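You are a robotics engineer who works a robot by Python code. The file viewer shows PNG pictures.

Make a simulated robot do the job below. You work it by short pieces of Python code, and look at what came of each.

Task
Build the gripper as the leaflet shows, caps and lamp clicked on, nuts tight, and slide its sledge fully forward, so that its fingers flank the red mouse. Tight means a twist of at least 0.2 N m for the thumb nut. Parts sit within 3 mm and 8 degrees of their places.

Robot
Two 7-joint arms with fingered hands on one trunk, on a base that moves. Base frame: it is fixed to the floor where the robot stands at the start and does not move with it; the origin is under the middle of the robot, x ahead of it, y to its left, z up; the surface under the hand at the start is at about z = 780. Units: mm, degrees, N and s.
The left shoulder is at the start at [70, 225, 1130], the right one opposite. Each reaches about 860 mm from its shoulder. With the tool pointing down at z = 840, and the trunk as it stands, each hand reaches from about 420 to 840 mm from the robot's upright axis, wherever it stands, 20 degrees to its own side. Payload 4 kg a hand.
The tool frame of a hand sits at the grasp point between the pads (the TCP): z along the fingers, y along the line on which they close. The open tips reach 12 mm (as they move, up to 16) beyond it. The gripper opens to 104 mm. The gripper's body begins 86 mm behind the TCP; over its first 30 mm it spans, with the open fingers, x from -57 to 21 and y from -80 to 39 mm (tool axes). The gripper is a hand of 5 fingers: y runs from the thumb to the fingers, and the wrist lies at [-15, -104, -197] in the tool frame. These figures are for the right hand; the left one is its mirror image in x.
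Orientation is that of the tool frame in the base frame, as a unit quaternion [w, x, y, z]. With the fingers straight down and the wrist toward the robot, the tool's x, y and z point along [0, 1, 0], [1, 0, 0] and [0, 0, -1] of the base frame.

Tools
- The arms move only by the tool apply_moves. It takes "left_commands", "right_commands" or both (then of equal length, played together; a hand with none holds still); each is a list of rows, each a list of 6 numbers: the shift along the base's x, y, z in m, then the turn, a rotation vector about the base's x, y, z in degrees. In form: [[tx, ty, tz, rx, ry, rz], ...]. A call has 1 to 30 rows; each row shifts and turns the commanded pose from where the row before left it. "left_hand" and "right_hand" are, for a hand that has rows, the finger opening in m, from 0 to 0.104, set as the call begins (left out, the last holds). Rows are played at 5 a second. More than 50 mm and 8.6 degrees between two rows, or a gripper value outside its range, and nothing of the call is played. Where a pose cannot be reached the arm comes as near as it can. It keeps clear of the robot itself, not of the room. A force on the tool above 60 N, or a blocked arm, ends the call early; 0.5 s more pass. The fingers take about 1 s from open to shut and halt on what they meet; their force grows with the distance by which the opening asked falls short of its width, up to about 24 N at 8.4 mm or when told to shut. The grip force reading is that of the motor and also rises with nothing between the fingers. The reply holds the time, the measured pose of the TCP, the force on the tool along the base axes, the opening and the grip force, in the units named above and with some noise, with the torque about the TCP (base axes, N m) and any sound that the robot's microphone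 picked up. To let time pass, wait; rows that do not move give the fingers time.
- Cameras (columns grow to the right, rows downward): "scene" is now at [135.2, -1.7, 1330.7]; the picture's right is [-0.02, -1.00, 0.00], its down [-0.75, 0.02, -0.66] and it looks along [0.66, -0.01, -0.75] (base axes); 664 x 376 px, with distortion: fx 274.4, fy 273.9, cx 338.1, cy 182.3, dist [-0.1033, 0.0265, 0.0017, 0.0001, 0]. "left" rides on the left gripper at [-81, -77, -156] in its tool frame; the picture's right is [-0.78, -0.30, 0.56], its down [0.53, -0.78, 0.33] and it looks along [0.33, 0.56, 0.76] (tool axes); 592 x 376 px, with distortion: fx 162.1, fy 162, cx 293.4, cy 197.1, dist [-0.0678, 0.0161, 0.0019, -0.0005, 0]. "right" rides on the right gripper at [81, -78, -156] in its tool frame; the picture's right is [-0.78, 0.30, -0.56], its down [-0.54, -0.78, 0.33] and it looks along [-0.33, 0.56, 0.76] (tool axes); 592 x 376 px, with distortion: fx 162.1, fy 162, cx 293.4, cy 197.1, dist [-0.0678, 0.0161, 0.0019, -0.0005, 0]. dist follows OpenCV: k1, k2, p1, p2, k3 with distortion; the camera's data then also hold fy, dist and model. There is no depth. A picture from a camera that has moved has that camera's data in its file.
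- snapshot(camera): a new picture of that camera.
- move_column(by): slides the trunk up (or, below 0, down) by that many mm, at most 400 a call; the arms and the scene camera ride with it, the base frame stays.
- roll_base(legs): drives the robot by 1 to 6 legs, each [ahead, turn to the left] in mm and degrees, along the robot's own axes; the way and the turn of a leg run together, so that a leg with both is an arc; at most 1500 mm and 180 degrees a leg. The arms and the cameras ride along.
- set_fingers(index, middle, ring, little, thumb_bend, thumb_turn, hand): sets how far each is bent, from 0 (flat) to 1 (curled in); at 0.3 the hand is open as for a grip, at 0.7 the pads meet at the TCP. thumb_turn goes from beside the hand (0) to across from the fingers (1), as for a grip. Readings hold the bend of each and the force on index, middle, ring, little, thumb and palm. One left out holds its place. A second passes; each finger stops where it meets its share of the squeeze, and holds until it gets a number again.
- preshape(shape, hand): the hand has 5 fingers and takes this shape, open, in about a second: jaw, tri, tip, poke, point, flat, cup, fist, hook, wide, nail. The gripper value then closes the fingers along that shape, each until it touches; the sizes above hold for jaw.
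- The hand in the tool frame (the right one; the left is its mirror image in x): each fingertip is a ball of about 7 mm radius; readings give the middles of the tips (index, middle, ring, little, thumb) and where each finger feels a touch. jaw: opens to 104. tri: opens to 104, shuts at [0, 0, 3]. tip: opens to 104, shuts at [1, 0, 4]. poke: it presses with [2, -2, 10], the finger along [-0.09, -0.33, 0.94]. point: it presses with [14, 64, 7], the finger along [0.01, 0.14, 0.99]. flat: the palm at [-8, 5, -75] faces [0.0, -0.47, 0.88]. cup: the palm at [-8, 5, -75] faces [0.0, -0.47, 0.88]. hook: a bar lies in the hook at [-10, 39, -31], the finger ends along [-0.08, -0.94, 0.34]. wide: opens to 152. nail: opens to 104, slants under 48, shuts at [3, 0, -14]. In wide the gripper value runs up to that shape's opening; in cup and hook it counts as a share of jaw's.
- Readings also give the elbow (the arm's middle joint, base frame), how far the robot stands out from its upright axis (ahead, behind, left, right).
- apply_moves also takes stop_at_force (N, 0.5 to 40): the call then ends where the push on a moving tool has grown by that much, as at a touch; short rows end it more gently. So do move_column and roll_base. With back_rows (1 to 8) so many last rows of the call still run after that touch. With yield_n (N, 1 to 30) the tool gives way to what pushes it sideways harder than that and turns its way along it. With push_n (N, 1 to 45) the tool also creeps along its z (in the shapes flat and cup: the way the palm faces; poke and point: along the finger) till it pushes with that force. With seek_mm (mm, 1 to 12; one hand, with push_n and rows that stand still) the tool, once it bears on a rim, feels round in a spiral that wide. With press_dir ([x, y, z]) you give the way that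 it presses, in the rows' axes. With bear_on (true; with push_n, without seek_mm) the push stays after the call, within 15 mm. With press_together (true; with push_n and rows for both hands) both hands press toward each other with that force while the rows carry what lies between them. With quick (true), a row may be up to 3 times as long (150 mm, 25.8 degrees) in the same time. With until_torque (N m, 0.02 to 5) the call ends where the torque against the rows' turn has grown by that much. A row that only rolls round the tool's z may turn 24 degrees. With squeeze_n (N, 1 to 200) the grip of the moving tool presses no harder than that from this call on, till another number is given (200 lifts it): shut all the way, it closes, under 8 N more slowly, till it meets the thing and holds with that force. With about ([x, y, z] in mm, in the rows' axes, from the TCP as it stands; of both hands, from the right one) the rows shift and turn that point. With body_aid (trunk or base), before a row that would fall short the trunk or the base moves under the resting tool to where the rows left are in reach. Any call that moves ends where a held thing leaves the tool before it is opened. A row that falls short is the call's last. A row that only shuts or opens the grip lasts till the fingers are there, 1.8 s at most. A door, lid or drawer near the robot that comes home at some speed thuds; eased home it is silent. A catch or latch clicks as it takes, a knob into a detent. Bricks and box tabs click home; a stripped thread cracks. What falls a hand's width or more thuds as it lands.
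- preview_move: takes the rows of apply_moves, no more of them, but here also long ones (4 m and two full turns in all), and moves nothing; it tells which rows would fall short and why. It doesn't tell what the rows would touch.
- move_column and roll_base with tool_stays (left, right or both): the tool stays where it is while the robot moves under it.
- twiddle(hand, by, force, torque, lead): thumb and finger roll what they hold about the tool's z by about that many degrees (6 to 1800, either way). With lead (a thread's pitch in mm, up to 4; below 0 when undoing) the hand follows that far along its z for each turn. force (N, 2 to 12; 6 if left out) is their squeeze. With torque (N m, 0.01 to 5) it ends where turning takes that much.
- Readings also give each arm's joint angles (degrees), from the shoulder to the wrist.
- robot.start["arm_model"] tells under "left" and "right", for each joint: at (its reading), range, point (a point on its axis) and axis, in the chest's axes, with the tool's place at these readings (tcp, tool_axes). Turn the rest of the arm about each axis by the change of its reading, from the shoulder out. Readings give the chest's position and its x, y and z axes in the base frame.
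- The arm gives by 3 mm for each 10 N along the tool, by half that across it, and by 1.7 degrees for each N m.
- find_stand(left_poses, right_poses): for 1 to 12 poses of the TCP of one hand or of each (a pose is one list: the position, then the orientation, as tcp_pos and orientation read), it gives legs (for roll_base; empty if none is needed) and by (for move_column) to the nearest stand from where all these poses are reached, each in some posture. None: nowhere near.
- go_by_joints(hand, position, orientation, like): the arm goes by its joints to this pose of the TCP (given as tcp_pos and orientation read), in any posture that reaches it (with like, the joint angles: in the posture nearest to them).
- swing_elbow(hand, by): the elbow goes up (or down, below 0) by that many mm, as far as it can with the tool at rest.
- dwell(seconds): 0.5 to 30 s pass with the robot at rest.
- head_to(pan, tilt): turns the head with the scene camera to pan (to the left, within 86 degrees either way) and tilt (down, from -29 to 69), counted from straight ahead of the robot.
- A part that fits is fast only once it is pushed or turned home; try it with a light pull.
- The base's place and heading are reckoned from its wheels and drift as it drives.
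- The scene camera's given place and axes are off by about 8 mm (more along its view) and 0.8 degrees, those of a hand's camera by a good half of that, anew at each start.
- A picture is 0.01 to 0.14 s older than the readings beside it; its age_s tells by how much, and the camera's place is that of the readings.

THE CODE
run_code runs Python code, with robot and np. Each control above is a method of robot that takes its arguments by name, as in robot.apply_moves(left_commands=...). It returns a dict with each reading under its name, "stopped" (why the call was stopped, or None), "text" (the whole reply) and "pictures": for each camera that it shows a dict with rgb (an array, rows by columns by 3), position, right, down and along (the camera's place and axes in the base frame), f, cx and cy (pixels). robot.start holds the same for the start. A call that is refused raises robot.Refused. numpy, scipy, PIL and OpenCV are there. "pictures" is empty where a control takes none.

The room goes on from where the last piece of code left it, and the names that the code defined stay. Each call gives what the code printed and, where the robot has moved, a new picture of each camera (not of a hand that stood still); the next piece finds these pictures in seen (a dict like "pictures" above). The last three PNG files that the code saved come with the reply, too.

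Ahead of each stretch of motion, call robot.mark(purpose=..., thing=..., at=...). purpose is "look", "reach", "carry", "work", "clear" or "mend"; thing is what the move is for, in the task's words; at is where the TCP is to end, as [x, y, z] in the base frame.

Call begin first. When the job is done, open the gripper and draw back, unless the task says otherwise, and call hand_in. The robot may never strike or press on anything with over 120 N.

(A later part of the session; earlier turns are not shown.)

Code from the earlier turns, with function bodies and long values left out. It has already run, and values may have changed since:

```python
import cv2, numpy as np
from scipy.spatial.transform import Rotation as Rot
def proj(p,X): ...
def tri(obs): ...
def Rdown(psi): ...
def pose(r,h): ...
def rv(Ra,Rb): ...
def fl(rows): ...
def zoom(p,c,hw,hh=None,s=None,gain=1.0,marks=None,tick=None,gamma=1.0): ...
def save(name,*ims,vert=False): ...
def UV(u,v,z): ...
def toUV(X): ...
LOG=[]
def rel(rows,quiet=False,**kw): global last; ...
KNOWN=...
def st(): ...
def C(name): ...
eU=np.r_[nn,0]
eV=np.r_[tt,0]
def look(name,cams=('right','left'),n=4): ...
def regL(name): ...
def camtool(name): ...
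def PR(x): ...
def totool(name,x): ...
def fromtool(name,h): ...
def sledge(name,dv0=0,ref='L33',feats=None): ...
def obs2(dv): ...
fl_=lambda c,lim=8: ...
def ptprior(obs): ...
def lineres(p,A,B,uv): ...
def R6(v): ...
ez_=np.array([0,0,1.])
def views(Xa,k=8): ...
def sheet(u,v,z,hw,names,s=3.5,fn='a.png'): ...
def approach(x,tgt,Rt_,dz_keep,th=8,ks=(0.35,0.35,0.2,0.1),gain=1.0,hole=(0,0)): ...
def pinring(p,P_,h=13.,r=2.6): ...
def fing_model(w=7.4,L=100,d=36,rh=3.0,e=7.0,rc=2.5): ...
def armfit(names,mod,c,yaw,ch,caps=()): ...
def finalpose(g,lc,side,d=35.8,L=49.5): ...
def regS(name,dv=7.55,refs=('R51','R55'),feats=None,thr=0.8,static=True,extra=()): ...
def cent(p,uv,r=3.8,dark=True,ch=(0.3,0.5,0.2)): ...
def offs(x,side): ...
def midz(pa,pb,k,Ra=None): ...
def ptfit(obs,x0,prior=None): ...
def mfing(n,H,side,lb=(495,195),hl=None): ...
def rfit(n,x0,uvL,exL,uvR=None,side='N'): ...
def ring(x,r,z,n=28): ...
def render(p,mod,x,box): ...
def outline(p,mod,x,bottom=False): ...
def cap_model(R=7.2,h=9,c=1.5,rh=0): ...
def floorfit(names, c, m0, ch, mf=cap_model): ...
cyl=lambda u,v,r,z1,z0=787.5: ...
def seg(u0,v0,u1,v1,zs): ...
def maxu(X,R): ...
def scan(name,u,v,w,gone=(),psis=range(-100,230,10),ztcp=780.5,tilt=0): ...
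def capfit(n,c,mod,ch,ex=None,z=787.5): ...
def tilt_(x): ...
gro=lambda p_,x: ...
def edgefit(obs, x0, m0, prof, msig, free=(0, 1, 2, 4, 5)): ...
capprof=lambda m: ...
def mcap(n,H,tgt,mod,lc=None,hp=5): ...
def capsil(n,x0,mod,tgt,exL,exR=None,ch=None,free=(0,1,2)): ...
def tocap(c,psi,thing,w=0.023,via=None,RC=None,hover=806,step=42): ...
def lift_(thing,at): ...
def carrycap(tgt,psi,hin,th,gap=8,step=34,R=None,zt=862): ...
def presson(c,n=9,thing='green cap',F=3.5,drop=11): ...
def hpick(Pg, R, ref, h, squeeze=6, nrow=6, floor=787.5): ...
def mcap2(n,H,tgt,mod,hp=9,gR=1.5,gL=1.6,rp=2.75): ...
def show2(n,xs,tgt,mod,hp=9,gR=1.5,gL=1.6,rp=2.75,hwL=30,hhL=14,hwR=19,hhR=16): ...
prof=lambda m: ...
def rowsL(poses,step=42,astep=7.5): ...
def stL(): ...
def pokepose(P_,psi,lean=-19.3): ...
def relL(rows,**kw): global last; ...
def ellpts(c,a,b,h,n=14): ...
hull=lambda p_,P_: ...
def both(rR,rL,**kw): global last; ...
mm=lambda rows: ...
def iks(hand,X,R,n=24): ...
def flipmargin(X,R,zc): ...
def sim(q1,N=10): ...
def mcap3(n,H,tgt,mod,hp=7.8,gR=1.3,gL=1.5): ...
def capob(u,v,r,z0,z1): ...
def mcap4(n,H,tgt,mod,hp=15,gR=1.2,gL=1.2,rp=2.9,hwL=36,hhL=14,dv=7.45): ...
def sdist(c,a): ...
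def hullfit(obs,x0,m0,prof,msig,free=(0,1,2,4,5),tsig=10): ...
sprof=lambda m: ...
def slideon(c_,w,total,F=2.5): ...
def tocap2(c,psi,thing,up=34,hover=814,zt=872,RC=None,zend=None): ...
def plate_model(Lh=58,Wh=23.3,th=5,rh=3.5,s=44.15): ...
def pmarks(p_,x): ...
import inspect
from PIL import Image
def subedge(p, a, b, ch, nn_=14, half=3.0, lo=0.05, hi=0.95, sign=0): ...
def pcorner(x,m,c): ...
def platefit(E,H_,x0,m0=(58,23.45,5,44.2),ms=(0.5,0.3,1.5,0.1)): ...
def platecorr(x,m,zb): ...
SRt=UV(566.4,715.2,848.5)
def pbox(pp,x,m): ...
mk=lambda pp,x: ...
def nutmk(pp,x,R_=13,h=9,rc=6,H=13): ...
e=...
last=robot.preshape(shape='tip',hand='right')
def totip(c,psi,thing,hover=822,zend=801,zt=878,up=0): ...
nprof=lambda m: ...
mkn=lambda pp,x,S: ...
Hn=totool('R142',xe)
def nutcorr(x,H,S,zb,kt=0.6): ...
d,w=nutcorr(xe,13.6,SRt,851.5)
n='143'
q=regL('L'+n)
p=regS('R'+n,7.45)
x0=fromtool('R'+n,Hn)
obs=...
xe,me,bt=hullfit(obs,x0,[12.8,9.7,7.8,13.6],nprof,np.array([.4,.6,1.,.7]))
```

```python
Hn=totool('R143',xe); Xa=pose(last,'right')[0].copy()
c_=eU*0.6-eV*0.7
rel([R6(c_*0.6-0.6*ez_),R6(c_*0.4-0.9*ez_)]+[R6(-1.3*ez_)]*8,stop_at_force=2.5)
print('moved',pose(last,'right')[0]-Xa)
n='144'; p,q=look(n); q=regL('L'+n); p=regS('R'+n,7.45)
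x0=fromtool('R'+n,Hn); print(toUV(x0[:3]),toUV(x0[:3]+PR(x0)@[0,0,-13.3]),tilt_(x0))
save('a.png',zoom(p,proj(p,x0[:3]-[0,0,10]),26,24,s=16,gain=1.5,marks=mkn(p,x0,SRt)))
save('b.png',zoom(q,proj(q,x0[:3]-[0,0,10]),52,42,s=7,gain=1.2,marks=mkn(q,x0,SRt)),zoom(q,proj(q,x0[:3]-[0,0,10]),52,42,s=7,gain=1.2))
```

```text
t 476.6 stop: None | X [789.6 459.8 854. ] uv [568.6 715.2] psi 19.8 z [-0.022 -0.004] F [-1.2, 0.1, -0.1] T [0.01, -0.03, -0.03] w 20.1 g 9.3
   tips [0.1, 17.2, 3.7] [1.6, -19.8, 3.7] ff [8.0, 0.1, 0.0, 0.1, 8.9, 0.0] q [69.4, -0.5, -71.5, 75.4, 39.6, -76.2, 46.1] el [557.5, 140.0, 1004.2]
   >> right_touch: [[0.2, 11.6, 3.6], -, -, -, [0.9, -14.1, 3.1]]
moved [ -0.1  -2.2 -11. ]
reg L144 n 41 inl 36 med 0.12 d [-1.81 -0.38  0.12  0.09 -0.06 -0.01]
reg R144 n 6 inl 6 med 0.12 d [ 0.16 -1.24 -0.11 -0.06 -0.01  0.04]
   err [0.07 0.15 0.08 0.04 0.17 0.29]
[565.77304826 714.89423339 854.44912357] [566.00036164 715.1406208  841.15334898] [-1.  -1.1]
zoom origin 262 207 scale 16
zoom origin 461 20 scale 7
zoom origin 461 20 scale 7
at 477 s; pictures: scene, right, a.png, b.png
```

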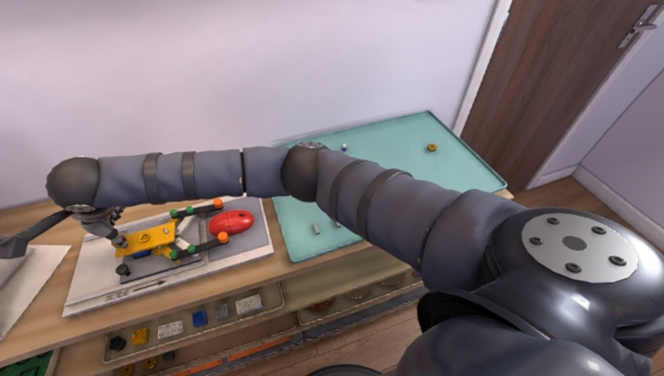

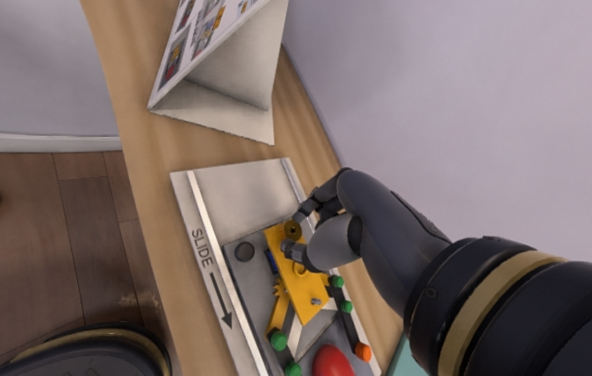

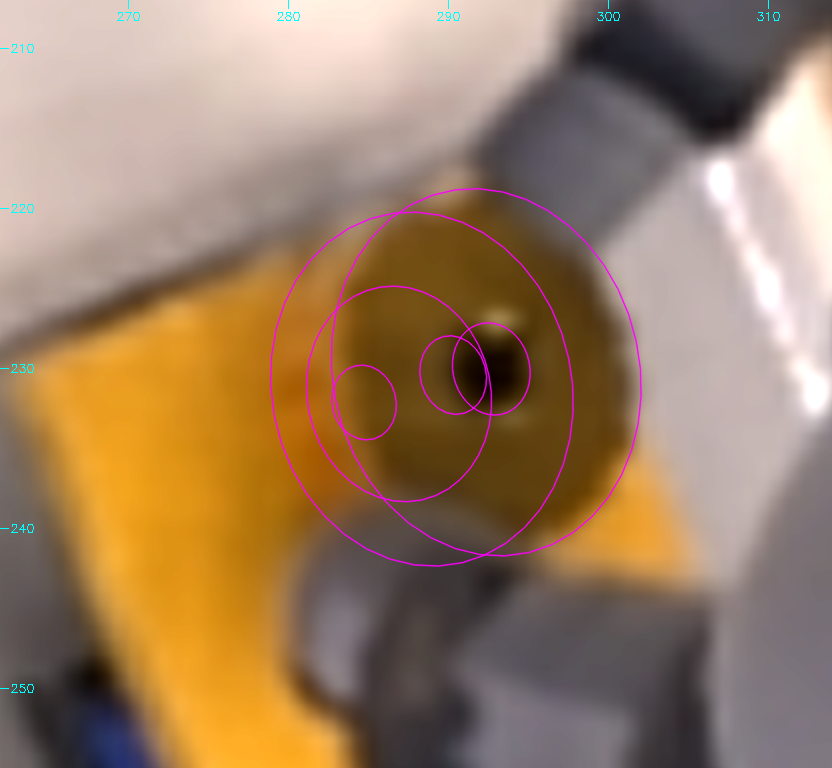

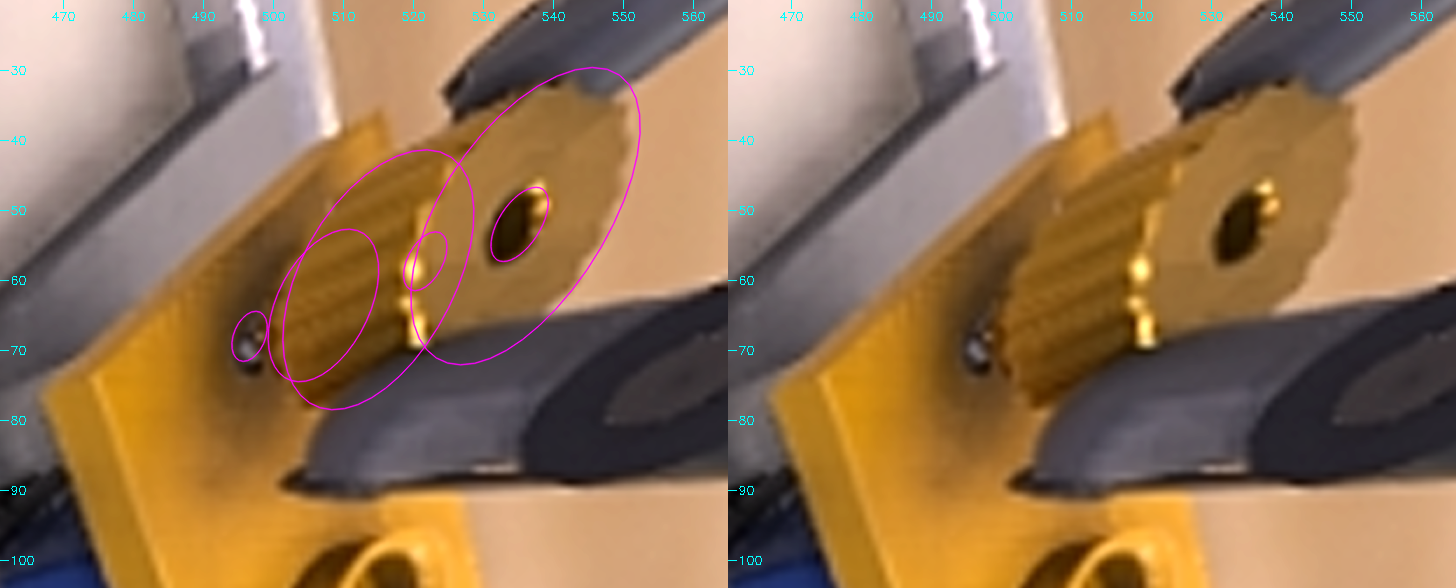

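```python
Xa=pose(last,'right')[0].copy()
rel([R6(np.array([-0.3,0,-0.8]))]+[R6(-1.0*ez_)]*7,stop_at_force=2.5)
print('moved',pose(last,'right')[0]-Xa)
def nutlook(n,S,Hn):
    p,q=look(n); q=regL('L'+n); p=regS('R'+n,7.45)
    x0=fromtool('R'+n,Hn); print('by hand',toUV(x0[:3]),tilt_(x0))
    return p,q,x0
p,q,x0=nutlook('145',SRt,Hn)
save('a.png',zoom(p,proj(p,x0[:3]-[0,0,10]),26,24,s=16,gain=1.5,marks=mkn(p,x0,SRt)))
save('b.png',zoom(q,(515,62),42,36,s=8,gain=1.2,marks=mkn(q,x0,SRt)),zoom(q,(515,62),42,36,s=8,gain=1.2))
```

```text
t 477.8 stop: stopped in row 3 (right hand): the force on the tool changed by as much as was asked; the commanded pose now lies on the row's line, as far along as the tool got | X [789.5 460.2 853.5] uv [568.4 715.6] psi 20.0 z [-0.019 -0.003] F [-0.5, 0.6, 0.6] T [0.0, -0.06, -0.04] w 21.1 g 9.1
   tips [0.1, 17.2, 3.7] [1.0, -20.4, 3.4] ff [8.6, 0.1, 0.1, 0.0, 8.7, 0.1] q [69.3, -0.5, -71.5, 75.4, 39.4, -76.2, 46.2] el [557.5, 140.0, 1004.2]
   >> right_touch: [[0.3, 13.0, 4.2], -, -, -, [0.8, -15.5, 3.7]]
   >> stopped in row 3 (right hand): the force on the tool changed by as much as was asked; the commanded pose now lies on the row's line, as far along as the tool got
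moved [-0.1  0.4 -0.5]
reg L145 n 41 inl 37 med 0.12 d [-1.68 -0.39  0.1   0.09 -0.06 -0.02]
reg R145 n 6 inl 6 med 0.10 d [-0.29 -0.15 -0.29 -0.    0.01  0.03]
   err [0.03 0.12 0.09 0.03 0.11 0.19]
by hand [565.59583199 715.42663646 853.9098757 ] [-1.1 -1.1]
zoom origin 262 207 scale 16
zoom origin 473 26 scale 8
zoom origin 473 26 scale 8
at 478 s; pictures: scene, a.png, b.png
```

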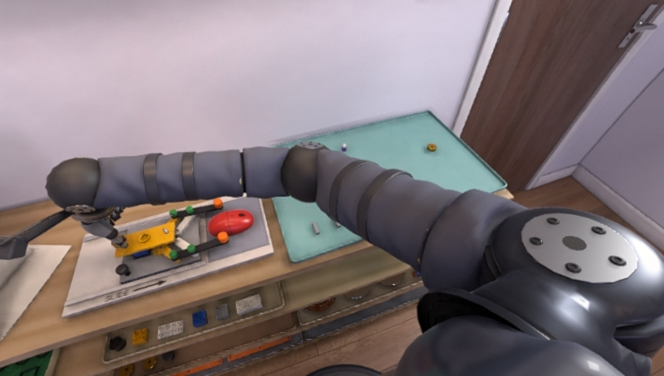

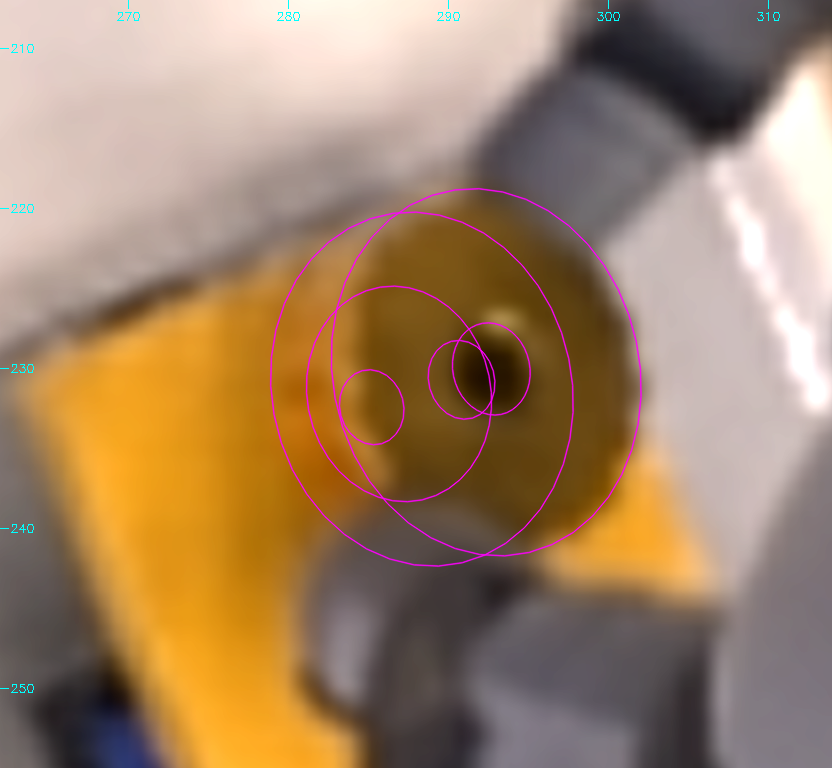

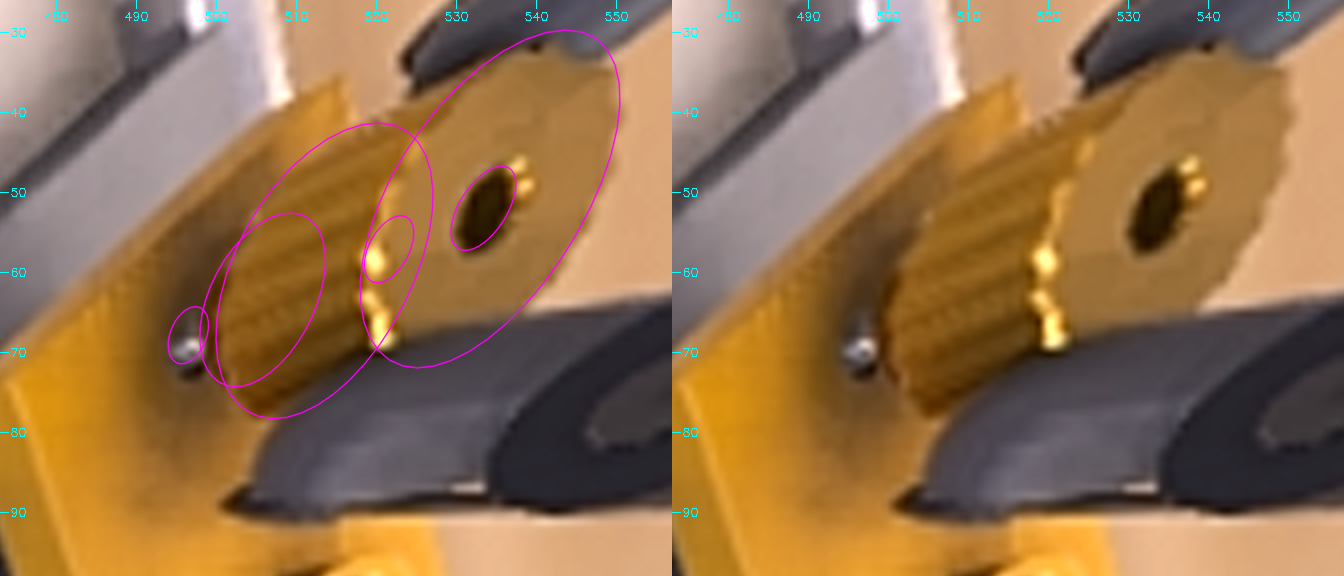

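```python
robot.mark(purpose='work',thing='thumb nut',at=[float(v) for v in pose(last,'right')[0]-[0,0,6]])
last=robot.twiddle(hand='right',by=720,force=6,torque=0.26,lead=1.25); LOG.append(last); st()
p,q,x0=nutlook('146',SRt,Hn)
xs=np.r_[UV(566.4,715.2,852),0,0,0]
save('a.png',zoom(p,proj(p,x0[:3]-[0,0,10]),26,24,s=16,gain=1.5,marks=mkn(p,xs,SRt)))
save('b.png',zoom(q,(515,62),42,36,s=8,gain=1.2,marks=mkn(q,xs,SRt)),zoom(q,(515,62),42,36,s=8,gain=1.2))
```

```text
t 513.8 stop: None | X [790.7 459.7 853. ] uv [569.7 715.5] psi 19.8 z [-0.022 -0.004] F [0.3, 0.0, -0.1] T [0.0, 0.01, 0.02] w 30.0 g 0.0
   tips [5.2, 20.8, 3.4] [-4.3, -23.2, 2.6] ff [0.1, 0.0, 0.1, 0.0, 0.0, 0.1] q [69.2, -0.5, -71.6, 75.2, 39.4, -75.9, 46.0] el [555.8, 140.6, 999.8]
   >> fingers rolled: 720.0
   >> strokes: 18
reg L146 n 41 inl 37 med 0.11 d [-1.78 -0.35  0.05  0.09 -0.06 -0.01]
reg R146 n 6 inl 6 med 0.08 d [-0.52 -0.1  -0.65  0.    0.02  0.03]
   err [0.04 0.13 0.07 0.04 0.08 0.28]
by hand [566.40789754 715.12816431 852.03851034] [-0.9 -1. ]
zoom origin 262 207 scale 16
zoom origin 473 26 scale 8
zoom origin 473 26 scale 8
at 514 s; pictures: scene, right, a.png, b.png
```

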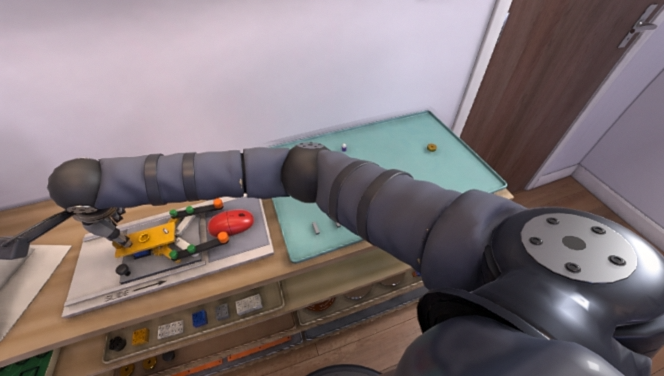

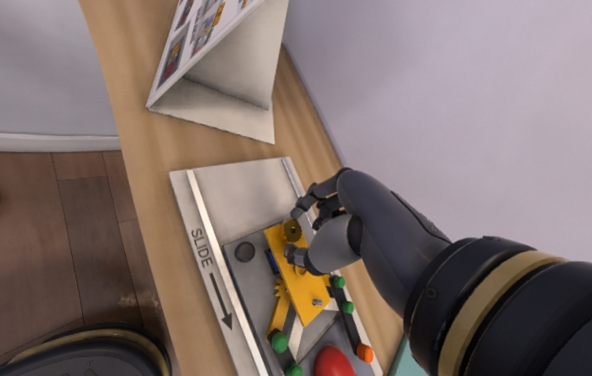

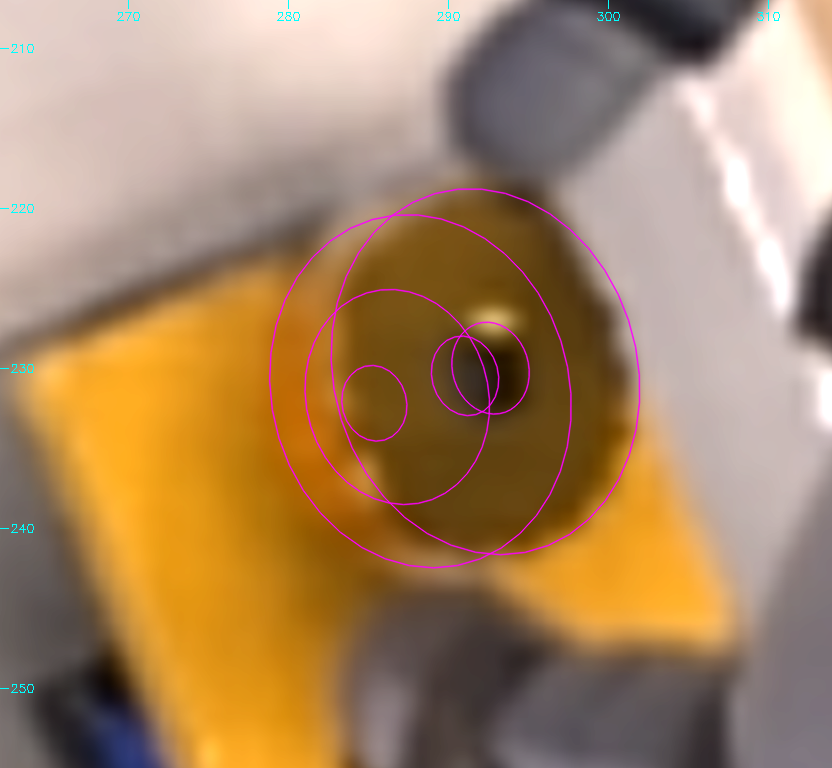

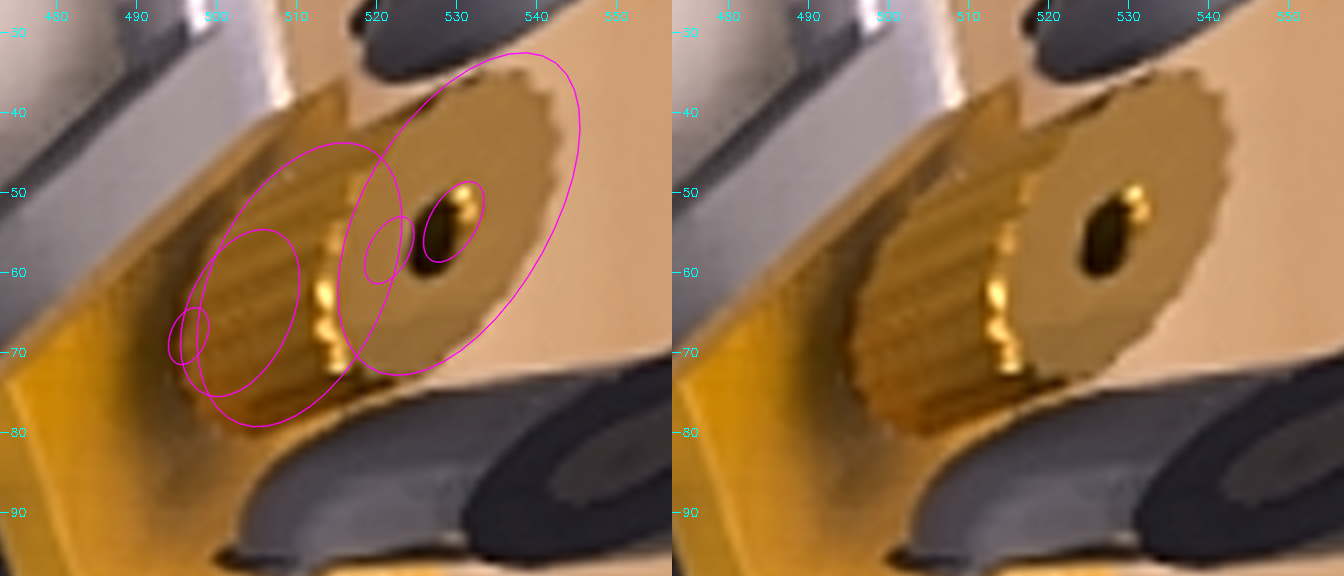

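```python
last=robot.twiddle(hand='right',by=1150,force=6,torque=0.28,lead=1.5); LOG.append(last); st()
p,q,x0=nutlook('147',SRt,Hn)
xs=np.r_[UV(566.4,715.2,848.6),0,0,0]
save('a.png',zoom(p,proj(p,xs[:3]-[0,0,6]),26,24,s=16,gain=1.5,marks=mkn(p,xs,SRt)))
save('b.png',zoom(q,(515,62),42,36,s=8,gain=1.2,marks=mkn(q,xs,SRt)),zoom(q,(515,62),42,36,s=8,gain=1.2))
```

```text
t 582.2 stop: None | X [788.5 456.5 851.6] uv [568.8 711.7] psi -10.4 z [-0.022 -0.005] F [-1.0, -0.2, -0.2] T [0.0, 0.0, 0.01] w 33.8 g 0.0
   tips [-0.6, 23.9, 4.2] [0.1, -24.8, 4.1] ff [0.0, 0.0, 0.1, 0.0, 0.0, 0.0] q [62.6, -10.9, -63.0, 70.0, 17.3, -95.4, 66.9] el [539.9, 199.5, 971.7]
   >> fingers rolled: 626.0
   >> strokes: 16
reg L147 n 41 inl 38 med 0.10 d [-1.83 -0.32  0.17  0.09 -0.07 -0.  ]
reg R147 n 6 inl 6 med 0.06 d [-0.06 -0.38 -0.27 -0.01 -0.    0.03]
   err [0.09 0.06 0.05 0.07 0.04 0.28]
by hand [565.73049267 713.06993355 850.62844092] [-1.7  0.3]
zoom origin 262 206 scale 16
zoom origin 473 26 scale 8
zoom origin 473 26 scale 8
at 582 s; pictures: scene, right, a.png, b.png
```

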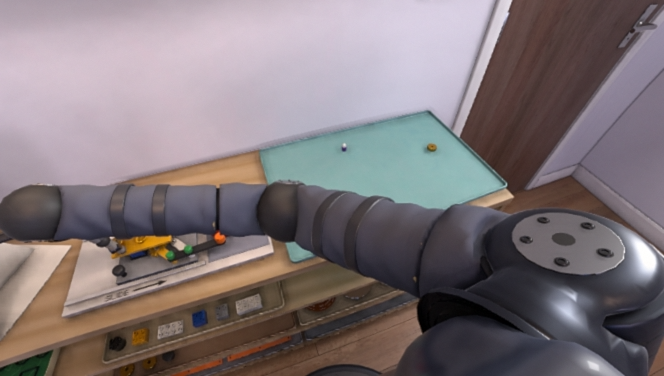

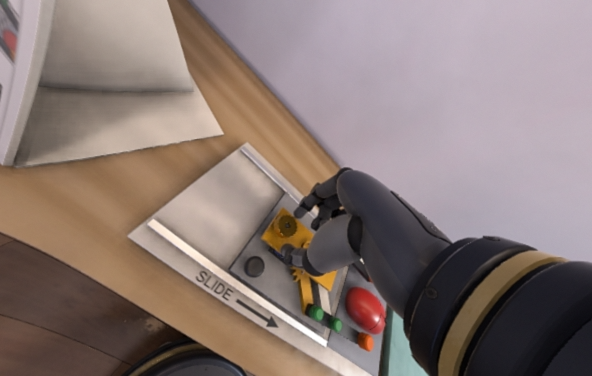

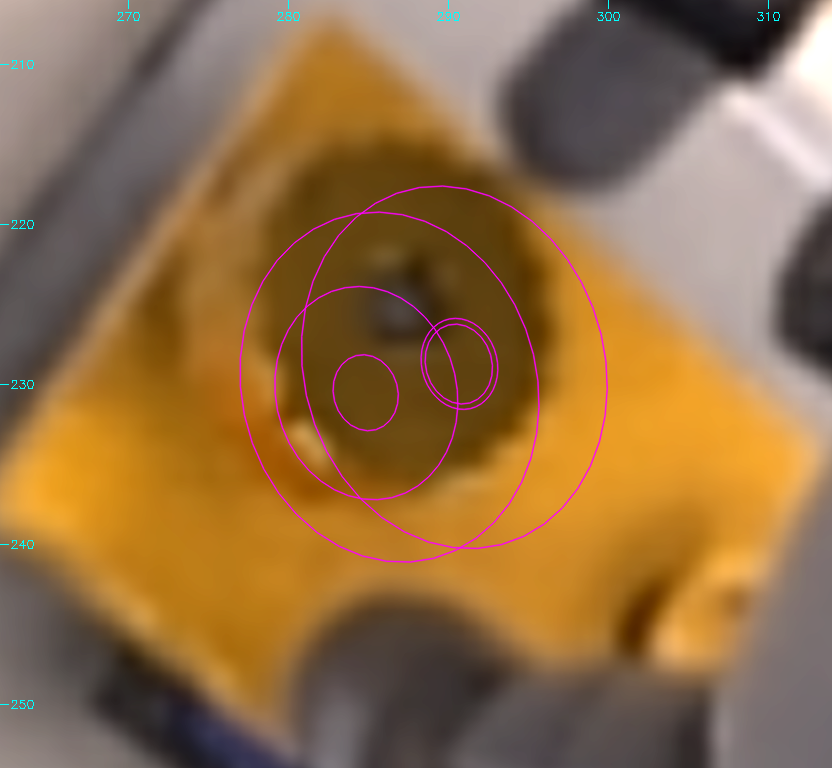

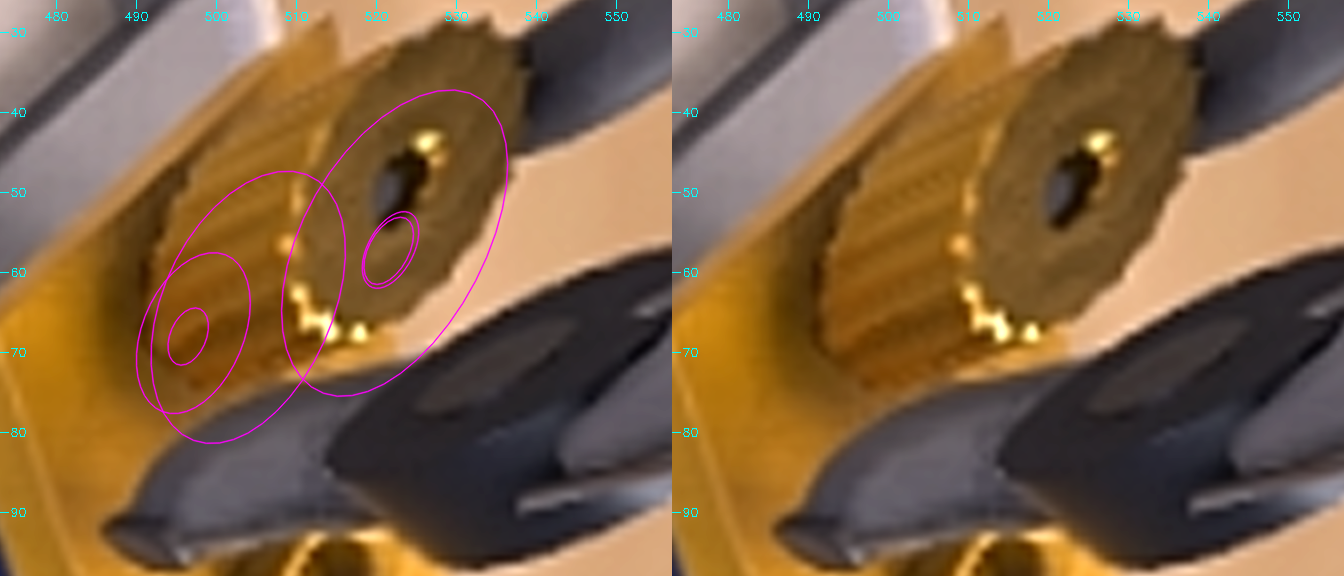

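```python
print(last['text']); print({k:v for k,v in last.items() if k not in ('text','pictures') and not k.startswith('left')})
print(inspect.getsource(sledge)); print(KNOWN)
print(sledge('L147',14))
Nt,e=tri([(C('L147'),(523.7,48.2)),(C('R147'),(287.1,224.4))]); print(toUV(Nt),e)
```

```text
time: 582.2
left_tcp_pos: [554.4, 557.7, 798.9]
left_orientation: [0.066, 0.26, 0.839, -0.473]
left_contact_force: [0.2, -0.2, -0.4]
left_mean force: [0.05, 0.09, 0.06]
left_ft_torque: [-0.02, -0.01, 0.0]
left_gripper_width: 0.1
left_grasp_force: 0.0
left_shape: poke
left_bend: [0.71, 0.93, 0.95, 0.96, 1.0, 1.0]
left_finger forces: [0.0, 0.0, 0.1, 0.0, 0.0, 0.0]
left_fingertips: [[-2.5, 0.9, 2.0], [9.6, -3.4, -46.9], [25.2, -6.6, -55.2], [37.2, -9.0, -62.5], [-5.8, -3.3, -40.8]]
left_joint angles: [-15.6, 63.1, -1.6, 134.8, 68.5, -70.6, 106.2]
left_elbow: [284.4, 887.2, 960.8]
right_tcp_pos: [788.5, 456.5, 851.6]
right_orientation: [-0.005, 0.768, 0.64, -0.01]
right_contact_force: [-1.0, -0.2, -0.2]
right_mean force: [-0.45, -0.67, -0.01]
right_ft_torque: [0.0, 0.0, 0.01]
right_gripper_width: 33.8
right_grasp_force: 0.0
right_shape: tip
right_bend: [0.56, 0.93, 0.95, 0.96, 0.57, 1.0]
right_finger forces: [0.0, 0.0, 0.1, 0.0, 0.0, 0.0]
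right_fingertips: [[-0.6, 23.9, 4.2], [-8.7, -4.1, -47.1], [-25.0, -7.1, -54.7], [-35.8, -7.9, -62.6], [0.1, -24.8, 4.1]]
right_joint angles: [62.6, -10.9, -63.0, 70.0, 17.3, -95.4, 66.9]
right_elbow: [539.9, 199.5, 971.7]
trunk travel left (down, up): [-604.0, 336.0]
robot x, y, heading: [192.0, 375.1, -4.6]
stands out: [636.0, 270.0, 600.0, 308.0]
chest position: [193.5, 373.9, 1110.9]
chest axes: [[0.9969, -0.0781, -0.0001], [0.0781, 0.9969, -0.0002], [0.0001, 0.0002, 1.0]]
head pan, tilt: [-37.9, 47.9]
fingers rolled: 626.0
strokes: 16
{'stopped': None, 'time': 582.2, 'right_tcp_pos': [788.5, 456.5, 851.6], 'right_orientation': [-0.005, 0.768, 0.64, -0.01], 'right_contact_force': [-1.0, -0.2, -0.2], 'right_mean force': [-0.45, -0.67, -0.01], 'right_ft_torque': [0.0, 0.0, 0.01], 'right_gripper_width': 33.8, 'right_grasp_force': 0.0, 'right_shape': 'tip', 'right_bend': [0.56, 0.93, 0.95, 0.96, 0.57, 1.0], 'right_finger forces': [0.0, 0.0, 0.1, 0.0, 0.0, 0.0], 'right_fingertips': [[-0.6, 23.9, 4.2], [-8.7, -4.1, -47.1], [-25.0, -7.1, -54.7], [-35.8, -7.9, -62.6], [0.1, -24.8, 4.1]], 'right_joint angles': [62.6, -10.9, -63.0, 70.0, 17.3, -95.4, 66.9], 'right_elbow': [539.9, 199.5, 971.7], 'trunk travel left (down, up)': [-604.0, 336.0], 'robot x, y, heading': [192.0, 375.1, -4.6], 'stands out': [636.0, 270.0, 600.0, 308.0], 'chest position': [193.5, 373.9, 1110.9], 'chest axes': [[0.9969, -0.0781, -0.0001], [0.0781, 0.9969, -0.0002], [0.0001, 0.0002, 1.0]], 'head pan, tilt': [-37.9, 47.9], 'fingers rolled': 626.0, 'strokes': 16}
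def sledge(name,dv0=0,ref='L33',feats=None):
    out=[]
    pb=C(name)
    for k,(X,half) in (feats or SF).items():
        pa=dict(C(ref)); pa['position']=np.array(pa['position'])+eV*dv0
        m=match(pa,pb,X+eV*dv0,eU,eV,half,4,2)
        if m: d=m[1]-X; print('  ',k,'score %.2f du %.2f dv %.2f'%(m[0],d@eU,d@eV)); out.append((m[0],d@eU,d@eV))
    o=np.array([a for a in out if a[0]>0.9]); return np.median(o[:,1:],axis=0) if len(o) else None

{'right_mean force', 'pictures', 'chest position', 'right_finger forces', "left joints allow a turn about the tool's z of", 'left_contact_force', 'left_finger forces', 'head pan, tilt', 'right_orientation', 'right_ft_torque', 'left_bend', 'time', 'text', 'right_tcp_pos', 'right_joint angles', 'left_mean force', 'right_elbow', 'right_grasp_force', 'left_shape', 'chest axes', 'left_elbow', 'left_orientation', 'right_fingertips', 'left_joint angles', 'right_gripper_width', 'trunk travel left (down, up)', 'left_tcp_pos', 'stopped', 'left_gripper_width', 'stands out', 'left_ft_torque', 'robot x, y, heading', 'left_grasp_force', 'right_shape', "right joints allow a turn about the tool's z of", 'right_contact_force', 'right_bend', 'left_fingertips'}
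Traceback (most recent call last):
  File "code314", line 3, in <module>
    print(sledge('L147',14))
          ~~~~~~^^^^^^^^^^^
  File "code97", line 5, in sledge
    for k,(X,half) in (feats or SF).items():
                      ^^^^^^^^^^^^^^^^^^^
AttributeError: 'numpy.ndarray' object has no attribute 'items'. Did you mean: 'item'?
at 582 s; pictures: none, as the robot has not moved
```

```python
import linecache,re
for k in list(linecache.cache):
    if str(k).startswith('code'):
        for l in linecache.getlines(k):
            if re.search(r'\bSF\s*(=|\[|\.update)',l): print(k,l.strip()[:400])
Nt,e=tri([(C('L147'),(523.7,48.2)),(C('R147'),(287.1,224.4))]); print(toUV(Nt),e)
```

```text
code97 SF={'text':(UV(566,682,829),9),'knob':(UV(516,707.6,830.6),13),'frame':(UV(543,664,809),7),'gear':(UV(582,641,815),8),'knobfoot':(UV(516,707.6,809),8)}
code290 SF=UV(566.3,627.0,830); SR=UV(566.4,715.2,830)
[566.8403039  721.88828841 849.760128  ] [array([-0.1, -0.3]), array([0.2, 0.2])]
at 582 s; pictures: none, as the robot has not moved
```

```python
SF={'text':(UV(566,682,829),9),'knob':(UV(516,707.6,830.6),13),'frame':(UV(543,664,809),7),'gear':(UV(582,641,815),8),'knobfoot':(UV(516,707.6,809),8)}
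SF2={k:SF[k] for k in ('knob','frame','knobfoot')}
for nm,dv in (('L139',7.4),('L146',7.4),('L147',14)): print(nm,sledge(nm,dv,feats=SF2))
for nm,pl,pr in (('145',(534.6,51.8),(292.9,230.0)),('146',(528.3,55.0),(292.6,230.0))):
    Nt,e=tri([(C('L'+nm),pl),(C('R'+nm),pr)]); print(nm,toUV(Nt),e)
q=C('L147'); Image.fromarray(q['rgb'][:290,380:]).resize((848,1160),Image.LANCZOS).save('a.png')
```

```text
knob score 0.79 du -1.06 dv 7.83
   frame score 0.92 du 0.10 dv 7.17
   knobfoot score 0.98 du 0.34 dv 7.30
L139 [0.22019531 7.236784  ]
   knob score 0.82 du -0.80 dv 7.75
   frame score 0.90 du 0.32 dv 7.26
   knobfoot score 0.98 du 0.34 dv 7.30
L146 [0.34072451 7.29625926]
   knob score 0.84 du -0.07 dv 13.91
   knobfoot score 0.98 du 0.38 dv 13.77
L147 [ 0.37640113 13.77007182]
145 [565.40759256 715.32736386 854.52415954] [array([ 0.1, -0.1]), array([-0. ,  0.1])]
146 [566.50657118 714.90203445 851.47407435] [array([ 0.2, -0.5]), array([-0. ,  0.2])]
at 582 s; pictures: a.png
```

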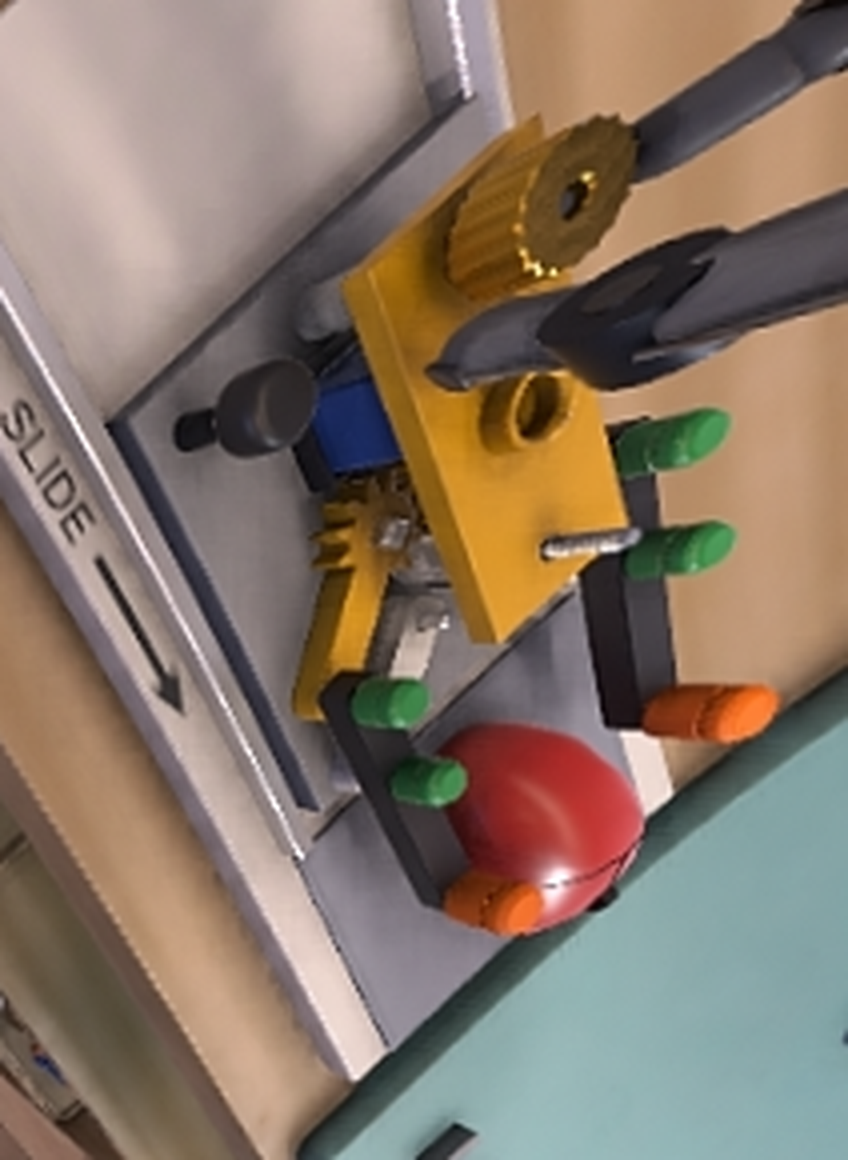

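```python
DV=13.8
NR=UV(566.7,721.6,849.6)
Xc,Rc=camtool('R147'); Xr,Rr=pose(last,'right'); print('cam',toUV(Xc),'reading',toUV(Xr))
Rn=Rdown(52); Xn=np.r_[NR[:2],845.8]-Rn@np.array([0,-0.7,3.7])
d=Xn-Xc; w=rv(Rc,Rn); print(d@eU,d@eV,d[2],w)
ks=[0.45,0.35,0.15,0.05,0,0,0,0,0,0]; kw=np.array([2,5,8,8.2,8.2,8.2,8.2,8,5,1.8]); kw/=kw.sum(); kz=[0,0,0,0,0.1,0.2,0.25,0.25,0.15,0.05]
rows=[[d[0]*a,d[1]*a,d[2]*c,*(w*b)] for a,b,c in zip(ks,kw,kz)]
print(robot.preview_move(right_commands=fl([[r[0]/1000,r[1]/1000,r[2]/1000,*r[3:]] for r in rows]))['text'])
```

```text
cam [568.16127938 712.10167626 849.84772777] reading [568.81434624 711.74064062 851.6       ]
-1.260127015260297 10.16879948660092 -0.34772776822876494 [ 0.98905987 -0.9043932  62.29912739]
every row is in reach
right fingertips at the last pose, as now bent (base frame): [[806.0, 486.0, 846.0], [795.0, 459.0, 897.0], [806.0, 446.0, 905.0], [814.0, 439.0, 912.0], [775.0, 448.0, 847.0]]
at 582 s; pictures: scene
```

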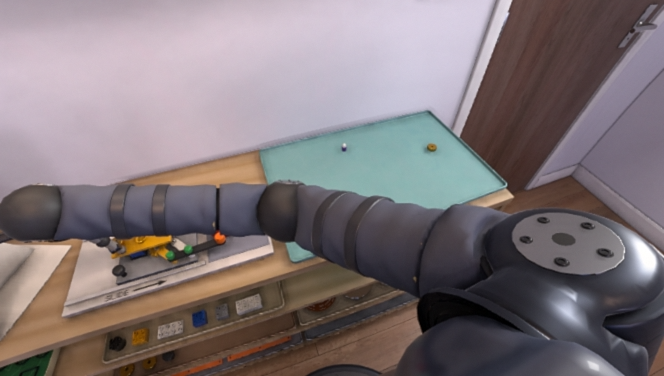

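```python
robot.mark(purpose='reach',thing='thumb nut',at=[float(v) for v in Xr+d])
rel(rows+[[0]*6],right_hand=0.037,stop_at_force=3)
def nl(n,dv):
    p,q=look(n); q=regL('L'+n); p=regS('R'+n,dv); print('cam tool',np.round(toUV(camtool('R'+n)[0]),2),'sledge',sledge('L'+n,dv,feats={k:SF[k] for k in ('knobfoot',)})); return p,q
p,q=nl('148',DV)
xs=np.r_[NR,0,0,0]; SR2=UV(566.4,721.6,848.5)
save('a.png',zoom(p,proj(p,xs[:3]-[0,0,6]),36,34,s=11,gain=1.5,marks=mkn(p,xs,SR2)))
save('b.png',zoom(q,(515,62),46,46,s=7,gain=1.2,marks=mkn(q,xs,SR2)),zoom(q,(515,62),46,46,s=7,gain=1.2))
```

```text
t 584.6 stop: None | X [791.3 468.9 850.9] uv [566.9 724.3] psi 51.8 z [0. 0.] F [0.2, 0.8, -0.2] T [0.02, -0.02, 0.03] w 36.6 g 0.1
   tips [0.1, 26.0, 4.4] [-0.7, -25.7, 3.0] ff [0.0, 0.1, 0.1, 0.0, 0.0, 0.1] q [73.2, 2.9, -75.2, 69.7, 64.5, -60.0, 8.1] el [565.0, 120.3, 1018.4]
reg L148 n 41 inl 38 med 0.11 d [-1.84 -0.43  0.14  0.09 -0.06 -0.01]
reg R148 n 6 inl 6 med 0.12 d [-0.43 -0.7   0.4  -0.03  0.02  0.02]
   err [0.11 0.13 0.05 0.08 0.18 0.17]
   knobfoot score 0.94 du 0.71 dv 13.43
cam tool [566.79 723.37 848.35] sledge [ 0.70699874 13.42713547]
zoom origin 256 197 scale 11
zoom origin 469 16 scale 7
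zoom origin 469 16 scale 7
at 585 s; pictures: scene, right, a.png, b.png
```

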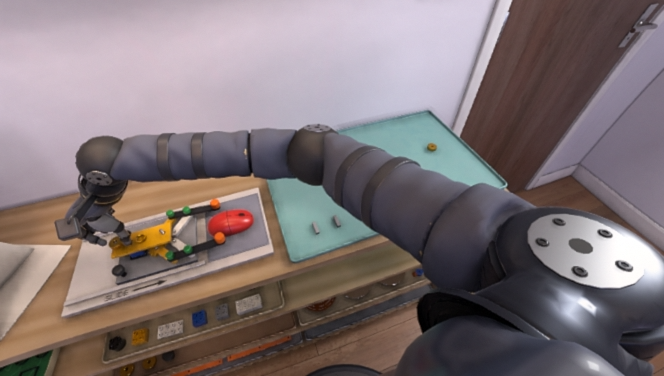

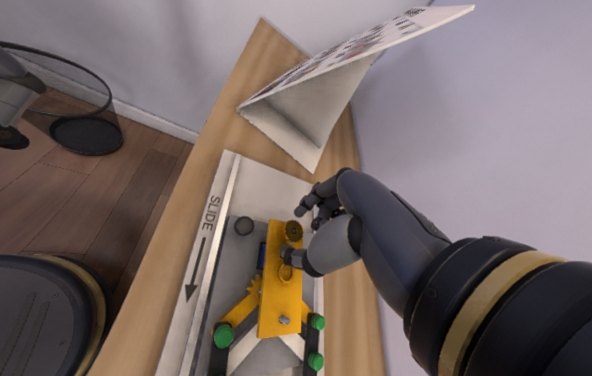

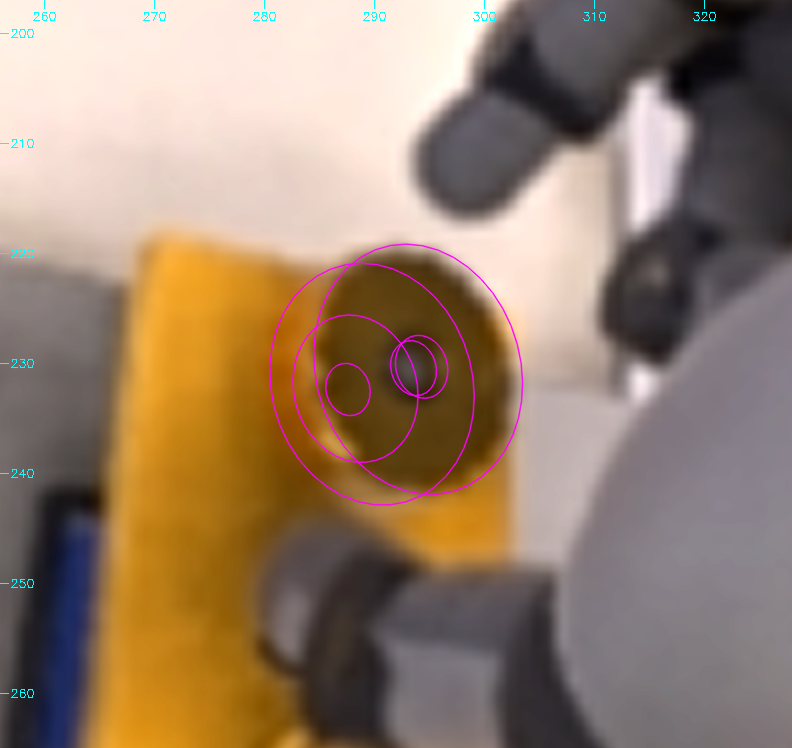

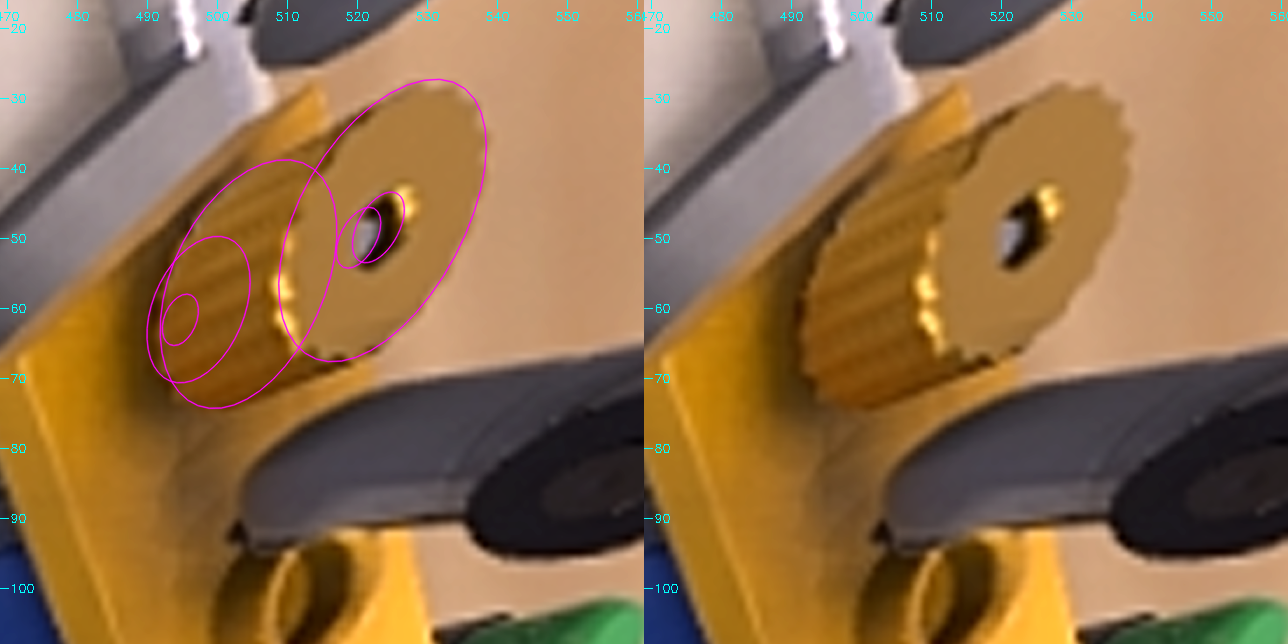

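```python
robot.mark(purpose='work',thing='thumb nut',at=[float(v) for v in pose(last,'right')[0]])
rel([[0]*6]*2,right_hand=0.0,squeeze_n=200)
Xr,Rr=pose(last,'right'); T_=last['right_touch']; cen=(np.array(T_[0])+np.array(T_[4]))/2; ab=(Rr@cen)*[1,1,0]; print(cen,ab)
rel([[0,0,0,0,0,-1.5]]*20,until_torque=0.27,about=[float(v) for v in ab])
```

```text
t 586.3 stop: None | X [791.3 469.1 850.7] uv [566.8 724.5] psi 51.8 z [0.001 0.002] F [-0.9, 0.1, -0.2] T [0.0, 0.01, 0.0] w 20.1 g 24.2
   tips [-0.2, 16.1, 4.3] [0.6, -19.0, 3.5] ff [21.4, 0.1, 0.0, 0.0, 21.8, 0.0] q [73.2, 2.9, -75.2, 69.7, 64.5, -59.9, 8.2] el [562.5, 120.9, 1019.3]
   >> right_touch: [[-0.6, 11.5, 3.3], -, -, -, [0.7, -14.6, 2.8]]
[ 0.05 -1.55  3.05] [-0.99530144 -1.18183443 -0.        ]
t 591.8 stop: None | X [791.5 468.4 850.8] uv [567.3 723.9] psi 22.6 z [-0.001  0.003] F [-0.3, -1.2, 0.5] T [0.01, -0.02, 0.22] w 18.6 g 24.1
   tips [-0.2, 16.1, 4.3] [-0.7, -18.8, 2.9] ff [22.3, 0.0, 0.1, 0.1, 23.0, 0.0] q [73.6, 0.5, -78.3, 75.0, 44.5, -70.3, 48.0] el [564.5, 134.2, 1019.8]
   >> right_touch: [[-0.5, 11.7, 4.3], -, -, -, [-0.7, -14.4, 2.4]]
at 592 s; pictures: scene, right
```

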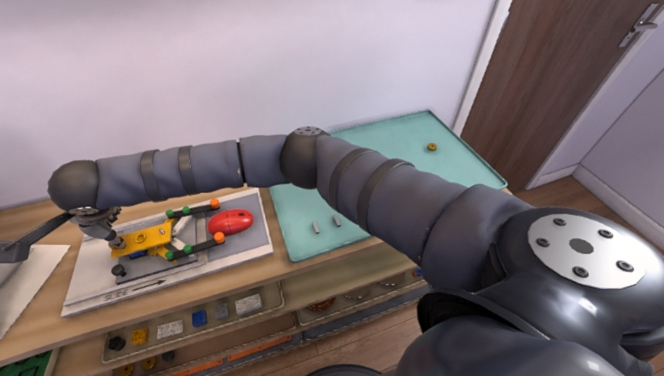

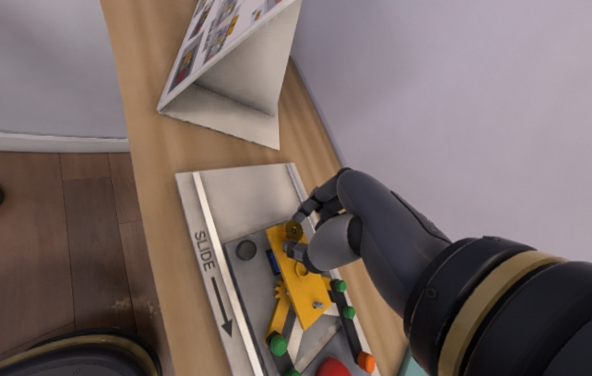

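```python
Xr,Rr=pose(last,'right'); ab=(Rr@cen)*[1,1,0]
rel([[0,0,0,0,0,-1.5]]*12,until_torque=0.09,about=[float(v) for v in ab])
p,q=nl('149',DV)
Nt,e=tri([(q,(523.7,48.2)),(p,(293.6,230.3))])
save('a.png',zoom(p,proj(p,xs[:3]-[0,0,6]),36,34,s=11,gain=1.5,marks=mkn(p,xs,SR2)))
save('b.png',zoom(q,(515,62),46,46,s=7,gain=1.2,marks=mkn(q,xs,SR2)),zoom(q,(515,62),46,46,s=7,gain=1.2))
```

```text
t 594.4 stop: None | X [792.  464.4 849.6] uv [569.2 720.4] psi 4.1 z [ 0.001 -0.001] F [0.3, -4.4, 1.1] T [-0.01, -0.05, 0.15] w 18.6 g 24.3
   tips [-0.2, 16.1, 4.3] [0.9, -17.9, 2.2] ff [19.7, 0.1, 0.1, 0.1, 21.7, 0.1] q [78.4, -3.0, -86.3, 73.2, 42.8, -77.1, 70.9] el [570.4, 156.0, 1047.6]
   >> right_touch: [[1.4, 12.4, 4.1], -, -, -, [0.7, -13.5, 1.9]]
reg L149 n 41 inl 36 med 0.09 d [-2.18 -0.44  0.29  0.11 -0.12  0.03]
reg R149 n 6 inl 6 med 0.11 d [-0.63 -1.87  0.3  -0.09  0.03  0.04]
   err [0.11 0.11 0.05 0.09 0.2  0.25]
   knobfoot score 0.98 du 0.46 dv 15.49
cam tool [569.26 719.72 848.01] sledge [ 0.46287301 15.48860036]
zoom origin 254 196 scale 11
zoom origin 469 16 scale 7
zoom origin 469 16 scale 7
at 594 s; pictures: scene, right, a.png, b.png
```

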